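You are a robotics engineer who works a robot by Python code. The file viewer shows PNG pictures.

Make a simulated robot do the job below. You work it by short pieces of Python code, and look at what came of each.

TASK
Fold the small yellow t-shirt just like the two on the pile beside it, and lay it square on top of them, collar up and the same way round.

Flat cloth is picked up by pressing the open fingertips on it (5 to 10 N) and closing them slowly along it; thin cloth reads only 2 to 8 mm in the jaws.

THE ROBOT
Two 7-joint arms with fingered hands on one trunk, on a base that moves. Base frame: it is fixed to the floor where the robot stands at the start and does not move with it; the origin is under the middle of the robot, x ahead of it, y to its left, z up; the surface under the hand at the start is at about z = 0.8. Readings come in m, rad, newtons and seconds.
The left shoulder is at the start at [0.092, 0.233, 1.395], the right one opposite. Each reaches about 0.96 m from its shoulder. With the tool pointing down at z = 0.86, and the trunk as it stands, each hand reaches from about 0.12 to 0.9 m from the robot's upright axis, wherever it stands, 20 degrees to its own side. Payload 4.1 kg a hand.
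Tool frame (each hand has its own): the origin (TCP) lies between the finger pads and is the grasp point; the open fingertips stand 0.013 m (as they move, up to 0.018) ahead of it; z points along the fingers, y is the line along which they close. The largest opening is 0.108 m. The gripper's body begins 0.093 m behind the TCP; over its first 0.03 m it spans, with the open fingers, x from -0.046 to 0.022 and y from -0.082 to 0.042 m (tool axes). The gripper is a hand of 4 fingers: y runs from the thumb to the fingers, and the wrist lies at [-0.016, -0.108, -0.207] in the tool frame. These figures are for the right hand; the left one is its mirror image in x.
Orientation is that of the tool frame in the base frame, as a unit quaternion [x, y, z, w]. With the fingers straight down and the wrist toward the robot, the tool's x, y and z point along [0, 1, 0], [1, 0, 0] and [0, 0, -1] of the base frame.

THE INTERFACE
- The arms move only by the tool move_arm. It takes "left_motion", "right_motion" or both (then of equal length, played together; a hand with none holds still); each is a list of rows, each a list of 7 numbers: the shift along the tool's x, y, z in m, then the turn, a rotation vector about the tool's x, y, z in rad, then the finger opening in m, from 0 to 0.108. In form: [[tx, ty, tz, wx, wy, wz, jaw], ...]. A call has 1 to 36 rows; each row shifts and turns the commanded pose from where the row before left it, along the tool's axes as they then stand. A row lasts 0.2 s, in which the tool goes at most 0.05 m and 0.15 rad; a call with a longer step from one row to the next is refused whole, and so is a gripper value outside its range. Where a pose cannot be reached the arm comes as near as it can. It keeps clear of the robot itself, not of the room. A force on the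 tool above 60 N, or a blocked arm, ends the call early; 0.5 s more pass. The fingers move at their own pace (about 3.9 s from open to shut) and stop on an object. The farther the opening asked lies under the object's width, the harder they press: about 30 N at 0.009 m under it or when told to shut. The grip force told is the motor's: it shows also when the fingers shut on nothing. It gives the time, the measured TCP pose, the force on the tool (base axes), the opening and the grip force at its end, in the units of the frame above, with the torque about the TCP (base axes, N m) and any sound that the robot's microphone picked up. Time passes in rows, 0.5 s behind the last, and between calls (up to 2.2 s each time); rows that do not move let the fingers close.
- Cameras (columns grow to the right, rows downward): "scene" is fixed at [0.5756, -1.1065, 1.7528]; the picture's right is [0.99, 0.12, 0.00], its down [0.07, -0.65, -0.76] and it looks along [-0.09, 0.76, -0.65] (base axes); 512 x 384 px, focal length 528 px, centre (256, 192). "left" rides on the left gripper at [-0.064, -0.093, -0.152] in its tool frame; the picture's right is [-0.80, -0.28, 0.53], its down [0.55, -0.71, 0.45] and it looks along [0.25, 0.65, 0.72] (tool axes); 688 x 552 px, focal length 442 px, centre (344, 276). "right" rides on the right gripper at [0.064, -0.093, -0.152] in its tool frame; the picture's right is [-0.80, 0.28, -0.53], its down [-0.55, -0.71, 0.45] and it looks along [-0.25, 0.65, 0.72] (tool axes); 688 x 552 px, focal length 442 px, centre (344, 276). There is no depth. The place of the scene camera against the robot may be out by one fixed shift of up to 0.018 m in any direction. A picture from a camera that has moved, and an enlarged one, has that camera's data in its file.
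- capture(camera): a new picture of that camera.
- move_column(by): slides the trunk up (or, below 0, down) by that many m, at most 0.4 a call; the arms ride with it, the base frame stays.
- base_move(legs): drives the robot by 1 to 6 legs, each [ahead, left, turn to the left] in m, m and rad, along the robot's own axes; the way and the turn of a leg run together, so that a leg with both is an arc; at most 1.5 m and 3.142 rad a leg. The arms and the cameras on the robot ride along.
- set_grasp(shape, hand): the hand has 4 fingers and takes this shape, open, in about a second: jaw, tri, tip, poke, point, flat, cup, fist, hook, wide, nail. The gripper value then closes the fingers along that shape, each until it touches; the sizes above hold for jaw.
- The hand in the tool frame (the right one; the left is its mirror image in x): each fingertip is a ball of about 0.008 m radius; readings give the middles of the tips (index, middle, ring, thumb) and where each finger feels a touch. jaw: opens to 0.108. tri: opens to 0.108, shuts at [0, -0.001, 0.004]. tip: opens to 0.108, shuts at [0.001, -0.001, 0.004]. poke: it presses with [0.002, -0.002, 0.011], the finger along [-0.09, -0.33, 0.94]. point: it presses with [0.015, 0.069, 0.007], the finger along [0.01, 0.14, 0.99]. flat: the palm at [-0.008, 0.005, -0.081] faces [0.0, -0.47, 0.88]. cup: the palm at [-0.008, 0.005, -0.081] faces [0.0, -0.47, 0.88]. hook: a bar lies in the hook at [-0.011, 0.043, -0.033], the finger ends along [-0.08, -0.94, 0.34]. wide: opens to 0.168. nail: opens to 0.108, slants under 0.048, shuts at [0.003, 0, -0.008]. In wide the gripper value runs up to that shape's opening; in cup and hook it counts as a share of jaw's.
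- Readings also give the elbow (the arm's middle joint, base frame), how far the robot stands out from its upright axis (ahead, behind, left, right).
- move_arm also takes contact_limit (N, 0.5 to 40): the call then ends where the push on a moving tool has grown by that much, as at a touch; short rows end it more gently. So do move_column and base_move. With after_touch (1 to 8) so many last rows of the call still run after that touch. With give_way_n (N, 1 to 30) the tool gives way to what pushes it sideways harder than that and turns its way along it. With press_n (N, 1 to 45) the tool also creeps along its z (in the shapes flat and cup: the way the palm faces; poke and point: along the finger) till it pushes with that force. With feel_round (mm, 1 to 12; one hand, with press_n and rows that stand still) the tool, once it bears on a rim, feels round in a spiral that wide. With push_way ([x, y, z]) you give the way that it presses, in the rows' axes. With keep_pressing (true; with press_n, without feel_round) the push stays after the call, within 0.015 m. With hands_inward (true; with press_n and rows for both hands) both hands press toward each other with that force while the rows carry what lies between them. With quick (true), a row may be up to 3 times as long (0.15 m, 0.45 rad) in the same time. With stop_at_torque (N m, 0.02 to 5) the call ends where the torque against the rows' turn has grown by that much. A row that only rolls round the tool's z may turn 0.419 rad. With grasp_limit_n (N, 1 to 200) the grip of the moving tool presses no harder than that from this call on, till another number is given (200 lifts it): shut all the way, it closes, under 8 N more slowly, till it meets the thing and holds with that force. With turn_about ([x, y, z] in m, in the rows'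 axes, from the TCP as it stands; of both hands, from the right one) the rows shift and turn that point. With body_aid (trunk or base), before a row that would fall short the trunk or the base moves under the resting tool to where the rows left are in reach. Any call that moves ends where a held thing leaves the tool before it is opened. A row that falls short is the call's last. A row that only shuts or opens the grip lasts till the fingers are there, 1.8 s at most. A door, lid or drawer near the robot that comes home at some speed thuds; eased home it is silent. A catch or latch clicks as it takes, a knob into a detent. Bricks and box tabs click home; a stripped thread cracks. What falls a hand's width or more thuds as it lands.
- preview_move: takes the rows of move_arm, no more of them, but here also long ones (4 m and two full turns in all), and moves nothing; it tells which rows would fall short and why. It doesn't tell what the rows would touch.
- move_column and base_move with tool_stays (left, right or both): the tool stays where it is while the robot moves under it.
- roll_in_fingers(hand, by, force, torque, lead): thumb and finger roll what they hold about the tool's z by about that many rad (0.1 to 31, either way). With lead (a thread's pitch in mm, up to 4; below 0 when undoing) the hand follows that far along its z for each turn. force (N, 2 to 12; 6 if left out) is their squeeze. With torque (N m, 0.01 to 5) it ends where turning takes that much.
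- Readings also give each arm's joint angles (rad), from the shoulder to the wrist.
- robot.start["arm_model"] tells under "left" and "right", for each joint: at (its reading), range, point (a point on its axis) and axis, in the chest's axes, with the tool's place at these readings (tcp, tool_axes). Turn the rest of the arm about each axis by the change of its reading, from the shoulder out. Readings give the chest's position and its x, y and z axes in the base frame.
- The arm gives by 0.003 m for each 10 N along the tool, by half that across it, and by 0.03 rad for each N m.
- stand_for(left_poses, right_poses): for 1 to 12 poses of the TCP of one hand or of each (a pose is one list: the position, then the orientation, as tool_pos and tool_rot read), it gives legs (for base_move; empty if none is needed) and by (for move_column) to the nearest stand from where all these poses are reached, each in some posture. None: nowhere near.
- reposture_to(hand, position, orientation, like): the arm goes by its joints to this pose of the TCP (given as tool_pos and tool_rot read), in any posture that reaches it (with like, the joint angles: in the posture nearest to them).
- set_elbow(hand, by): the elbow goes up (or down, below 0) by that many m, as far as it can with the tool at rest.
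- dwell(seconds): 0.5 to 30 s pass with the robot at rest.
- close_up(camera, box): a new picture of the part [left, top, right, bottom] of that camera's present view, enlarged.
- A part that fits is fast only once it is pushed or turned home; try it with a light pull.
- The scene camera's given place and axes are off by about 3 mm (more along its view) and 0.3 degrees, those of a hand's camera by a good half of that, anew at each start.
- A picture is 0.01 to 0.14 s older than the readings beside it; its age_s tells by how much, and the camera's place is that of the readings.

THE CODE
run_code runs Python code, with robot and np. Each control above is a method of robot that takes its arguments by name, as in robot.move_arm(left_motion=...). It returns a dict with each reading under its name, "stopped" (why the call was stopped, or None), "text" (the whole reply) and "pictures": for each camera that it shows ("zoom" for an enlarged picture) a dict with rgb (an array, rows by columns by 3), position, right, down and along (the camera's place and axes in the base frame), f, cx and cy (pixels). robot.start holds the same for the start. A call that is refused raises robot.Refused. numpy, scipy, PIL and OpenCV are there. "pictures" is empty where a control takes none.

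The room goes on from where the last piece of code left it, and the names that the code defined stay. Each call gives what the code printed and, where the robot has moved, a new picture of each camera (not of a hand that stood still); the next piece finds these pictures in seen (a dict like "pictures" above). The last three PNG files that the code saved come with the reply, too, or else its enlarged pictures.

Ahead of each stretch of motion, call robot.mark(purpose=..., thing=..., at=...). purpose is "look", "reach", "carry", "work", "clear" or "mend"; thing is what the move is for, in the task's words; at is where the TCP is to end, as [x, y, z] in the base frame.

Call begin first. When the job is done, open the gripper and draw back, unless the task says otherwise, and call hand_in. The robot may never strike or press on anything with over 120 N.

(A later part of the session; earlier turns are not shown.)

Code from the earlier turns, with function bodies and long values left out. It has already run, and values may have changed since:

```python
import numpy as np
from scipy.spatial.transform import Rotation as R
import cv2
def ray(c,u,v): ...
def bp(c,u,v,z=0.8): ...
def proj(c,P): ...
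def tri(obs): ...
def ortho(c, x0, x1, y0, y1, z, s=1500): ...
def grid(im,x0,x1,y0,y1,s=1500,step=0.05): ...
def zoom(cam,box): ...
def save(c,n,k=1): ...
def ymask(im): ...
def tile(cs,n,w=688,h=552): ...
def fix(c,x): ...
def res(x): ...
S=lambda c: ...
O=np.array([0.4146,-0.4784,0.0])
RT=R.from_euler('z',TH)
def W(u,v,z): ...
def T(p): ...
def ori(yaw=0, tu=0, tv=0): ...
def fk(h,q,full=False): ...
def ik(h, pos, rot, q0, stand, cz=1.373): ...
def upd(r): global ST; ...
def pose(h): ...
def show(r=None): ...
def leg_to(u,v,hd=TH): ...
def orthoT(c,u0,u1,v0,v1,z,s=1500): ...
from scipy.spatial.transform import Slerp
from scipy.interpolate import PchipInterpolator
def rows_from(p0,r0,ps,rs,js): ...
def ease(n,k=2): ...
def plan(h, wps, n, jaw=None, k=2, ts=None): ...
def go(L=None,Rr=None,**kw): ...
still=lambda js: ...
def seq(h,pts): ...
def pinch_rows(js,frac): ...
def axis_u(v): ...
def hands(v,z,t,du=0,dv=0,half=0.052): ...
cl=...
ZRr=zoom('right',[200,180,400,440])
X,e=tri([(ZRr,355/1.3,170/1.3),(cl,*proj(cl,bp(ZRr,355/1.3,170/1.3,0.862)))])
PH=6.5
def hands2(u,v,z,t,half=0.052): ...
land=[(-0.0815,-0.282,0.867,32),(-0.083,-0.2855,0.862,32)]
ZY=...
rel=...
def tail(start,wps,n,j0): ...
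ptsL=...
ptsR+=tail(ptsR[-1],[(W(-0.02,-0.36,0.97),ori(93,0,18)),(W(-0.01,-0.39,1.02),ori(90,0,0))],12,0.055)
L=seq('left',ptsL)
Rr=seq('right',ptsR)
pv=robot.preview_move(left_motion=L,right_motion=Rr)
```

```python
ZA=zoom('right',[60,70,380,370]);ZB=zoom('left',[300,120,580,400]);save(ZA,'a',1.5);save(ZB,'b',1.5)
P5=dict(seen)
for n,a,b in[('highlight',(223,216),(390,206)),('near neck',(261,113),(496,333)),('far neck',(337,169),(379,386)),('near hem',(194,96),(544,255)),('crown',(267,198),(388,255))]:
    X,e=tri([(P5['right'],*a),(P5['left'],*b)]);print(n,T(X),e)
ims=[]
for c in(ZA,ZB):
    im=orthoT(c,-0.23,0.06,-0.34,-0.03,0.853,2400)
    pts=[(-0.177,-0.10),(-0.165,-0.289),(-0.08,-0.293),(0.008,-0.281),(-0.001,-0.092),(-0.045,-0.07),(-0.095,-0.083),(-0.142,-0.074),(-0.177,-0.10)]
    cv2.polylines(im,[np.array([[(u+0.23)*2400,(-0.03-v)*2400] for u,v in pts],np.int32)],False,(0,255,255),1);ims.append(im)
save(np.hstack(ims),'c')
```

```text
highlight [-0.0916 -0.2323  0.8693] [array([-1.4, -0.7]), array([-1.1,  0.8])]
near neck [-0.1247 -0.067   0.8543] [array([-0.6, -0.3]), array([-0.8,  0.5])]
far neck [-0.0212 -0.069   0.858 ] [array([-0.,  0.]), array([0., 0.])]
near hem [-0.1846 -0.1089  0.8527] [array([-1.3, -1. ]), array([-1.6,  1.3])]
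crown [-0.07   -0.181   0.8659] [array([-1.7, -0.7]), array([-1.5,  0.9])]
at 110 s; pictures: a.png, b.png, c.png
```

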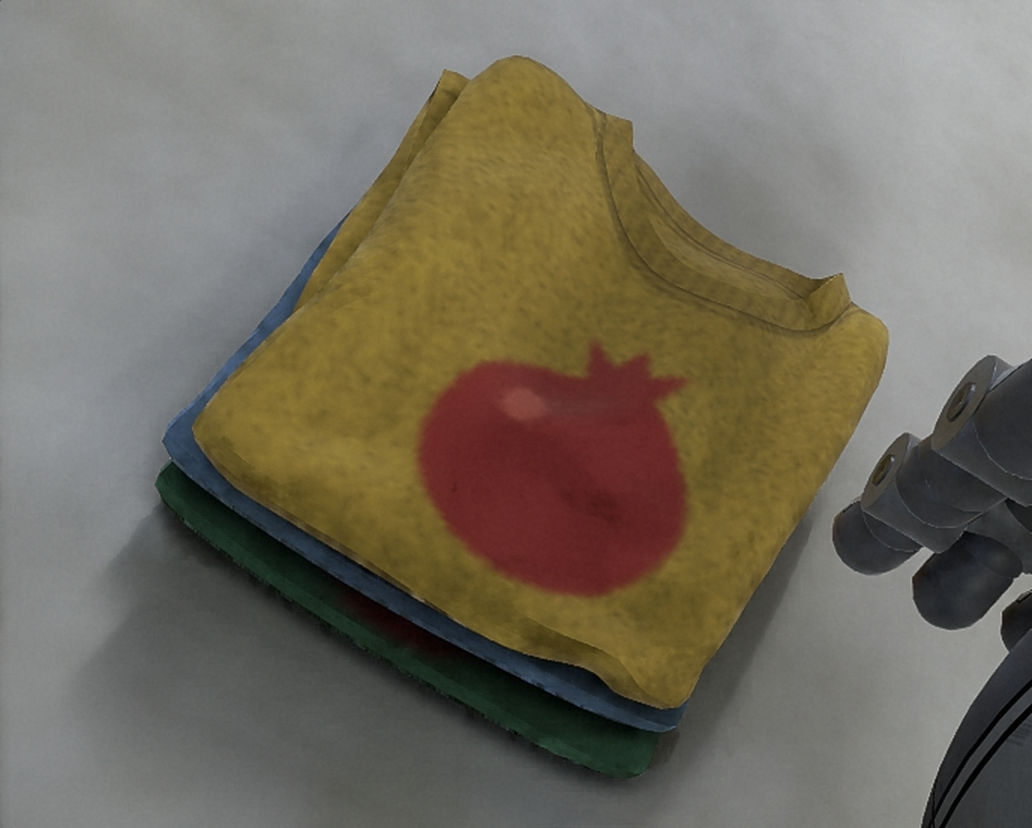

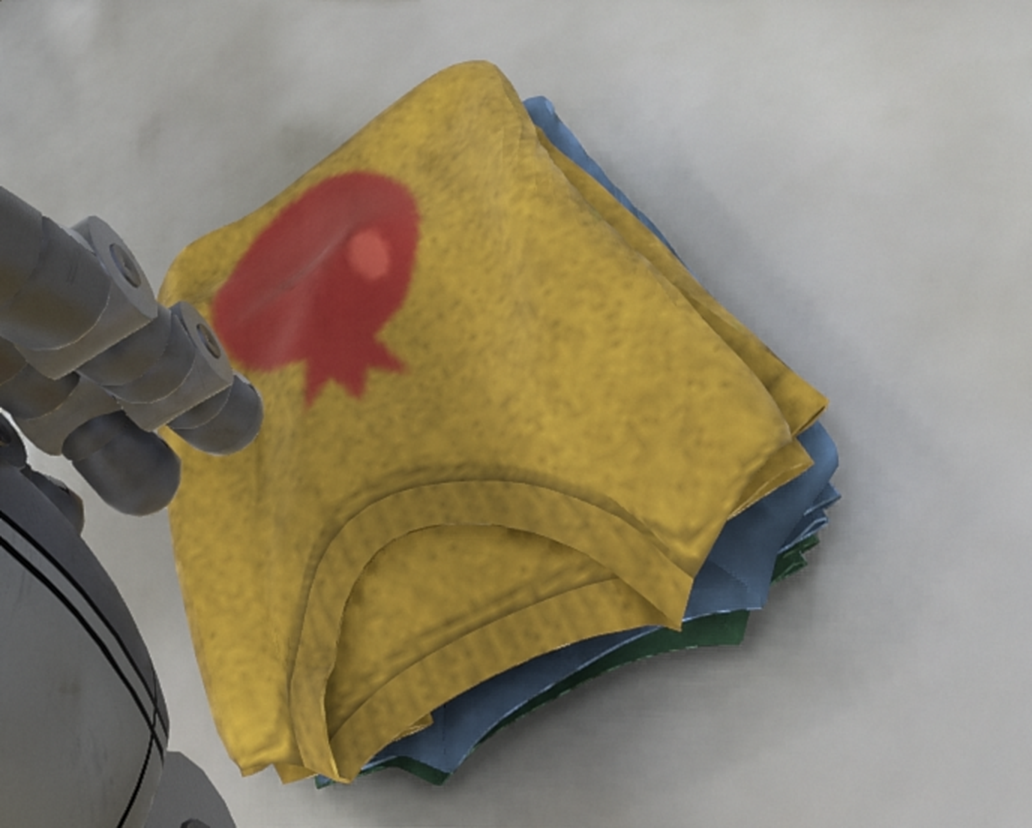

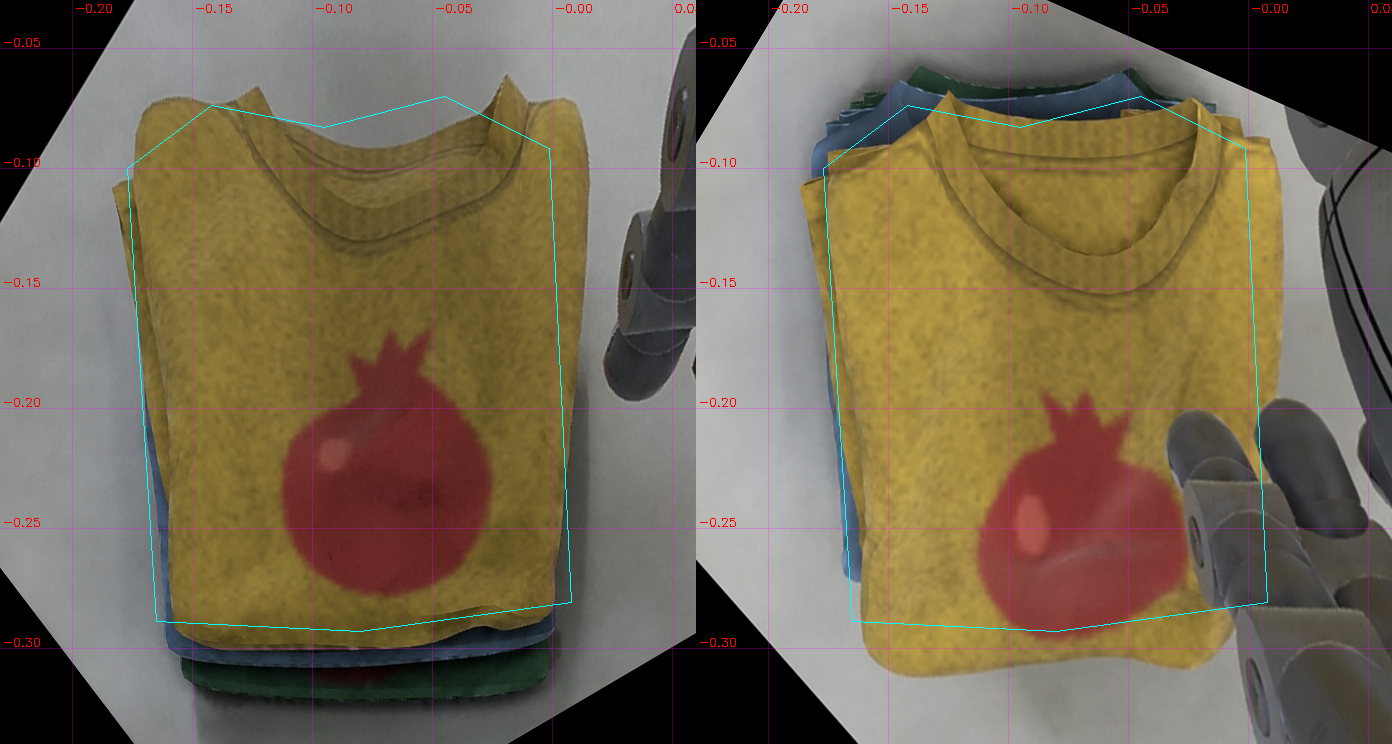

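```python
ZA2=zoom('right',[60,70,380,370])
m1,m2=ymask(ZA['rgb']),ymask(ZA2['rgb']);print('mask overlap',(m1&m2).sum()/(m1|m2).sum())
def rawortho(c,u0,u1,v0,v1,z,s):
    us=u0+np.arange(int((u1-u0)*s))/s; vs=v1-np.arange(int((v1-v0)*s))/s
    U,V=np.meshgrid(us,vs);D=(O+RT.apply(np.stack([U,V,np.full_like(U,z)],-1).reshape(-1,3))).reshape(U.shape+(3,))-np.array(c['position'])
    w=D@np.array(c['along']);u=c['cx']+c['f']*(D@np.array(c['right']))/w;v=c['cy']+c['f']*(D@np.array(c['down']))/w
    g=cv2.remap(np.ascontiguousarray(c['rgb'][...,1]).astype(np.float32),u.astype(np.float32)-.5,v.astype(np.float32)-.5,cv2.INTER_LINEAR)
    g=np.log(g+5);return cv2.GaussianBlur(g,(0,0),1.2)-cv2.GaussianBlur(g,(0,0),5)
zs=np.arange(0.838,0.89,0.001);best=None;sc=[]
for z in zs:
    a=rawortho(ZA,-0.17,0.01,-0.29,-0.08,z,1500);b=rawortho(ZB,-0.17,0.01,-0.29,-0.08,z,1500)
    f=lambda x:cv2.GaussianBlur(x,(0,0),9)
    sc.append(np.max([f(a*np.roll(b,k,1))/np.sqrt(f(a*a)*f(np.roll(b,k,1)**2)+1e-12) for k in(-3,-2,-1,0,1,2,3)],0))
sc=np.array(sc);H=zs[sc.argmax(0)];Cf=sc.max(0)
print(np.where(Cf>0.5,np.round((H-0.835)*1000),np.nan)[15::30,15::30])
```

```text
mask overlap 0.9956191877381174
[[nan nan nan nan  3. nan nan 24. nan]
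 [nan nan 27. 11. nan nan nan 26. nan]
 [nan nan 28. 26. nan 49. nan 28. nan]
 [42. nan nan nan nan nan 34. 32. nan]
 [41. nan nan nan nan nan nan 32. nan]
 [44. nan nan 28. 29. 35. nan nan nan]
 [nan nan nan 27. 28. 37. 34. nan 19.]
 [ 9. nan 32. 32. 13. nan 32. nan nan]
 [54. nan 30. 35. nan 42. 30. nan nan]
 [36. nan 34. 30. 29. 26. 26. nan nan]]
at 110 s; pictures: 128_zoom.png
```

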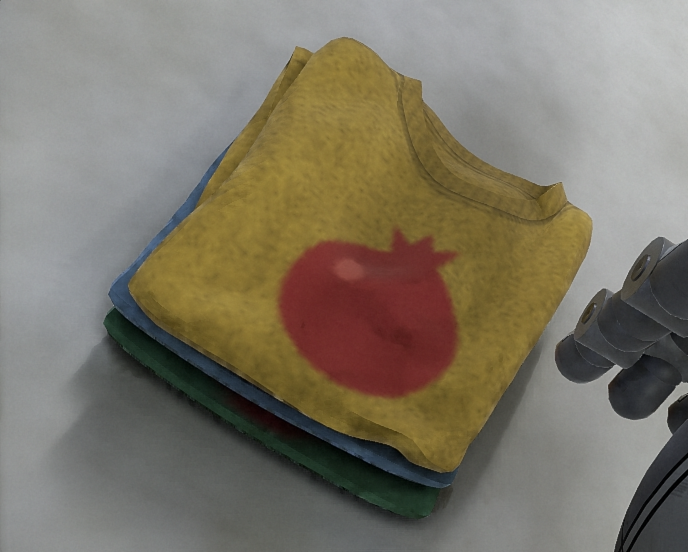

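Request:
hand_in()

```text
Handed in.
```

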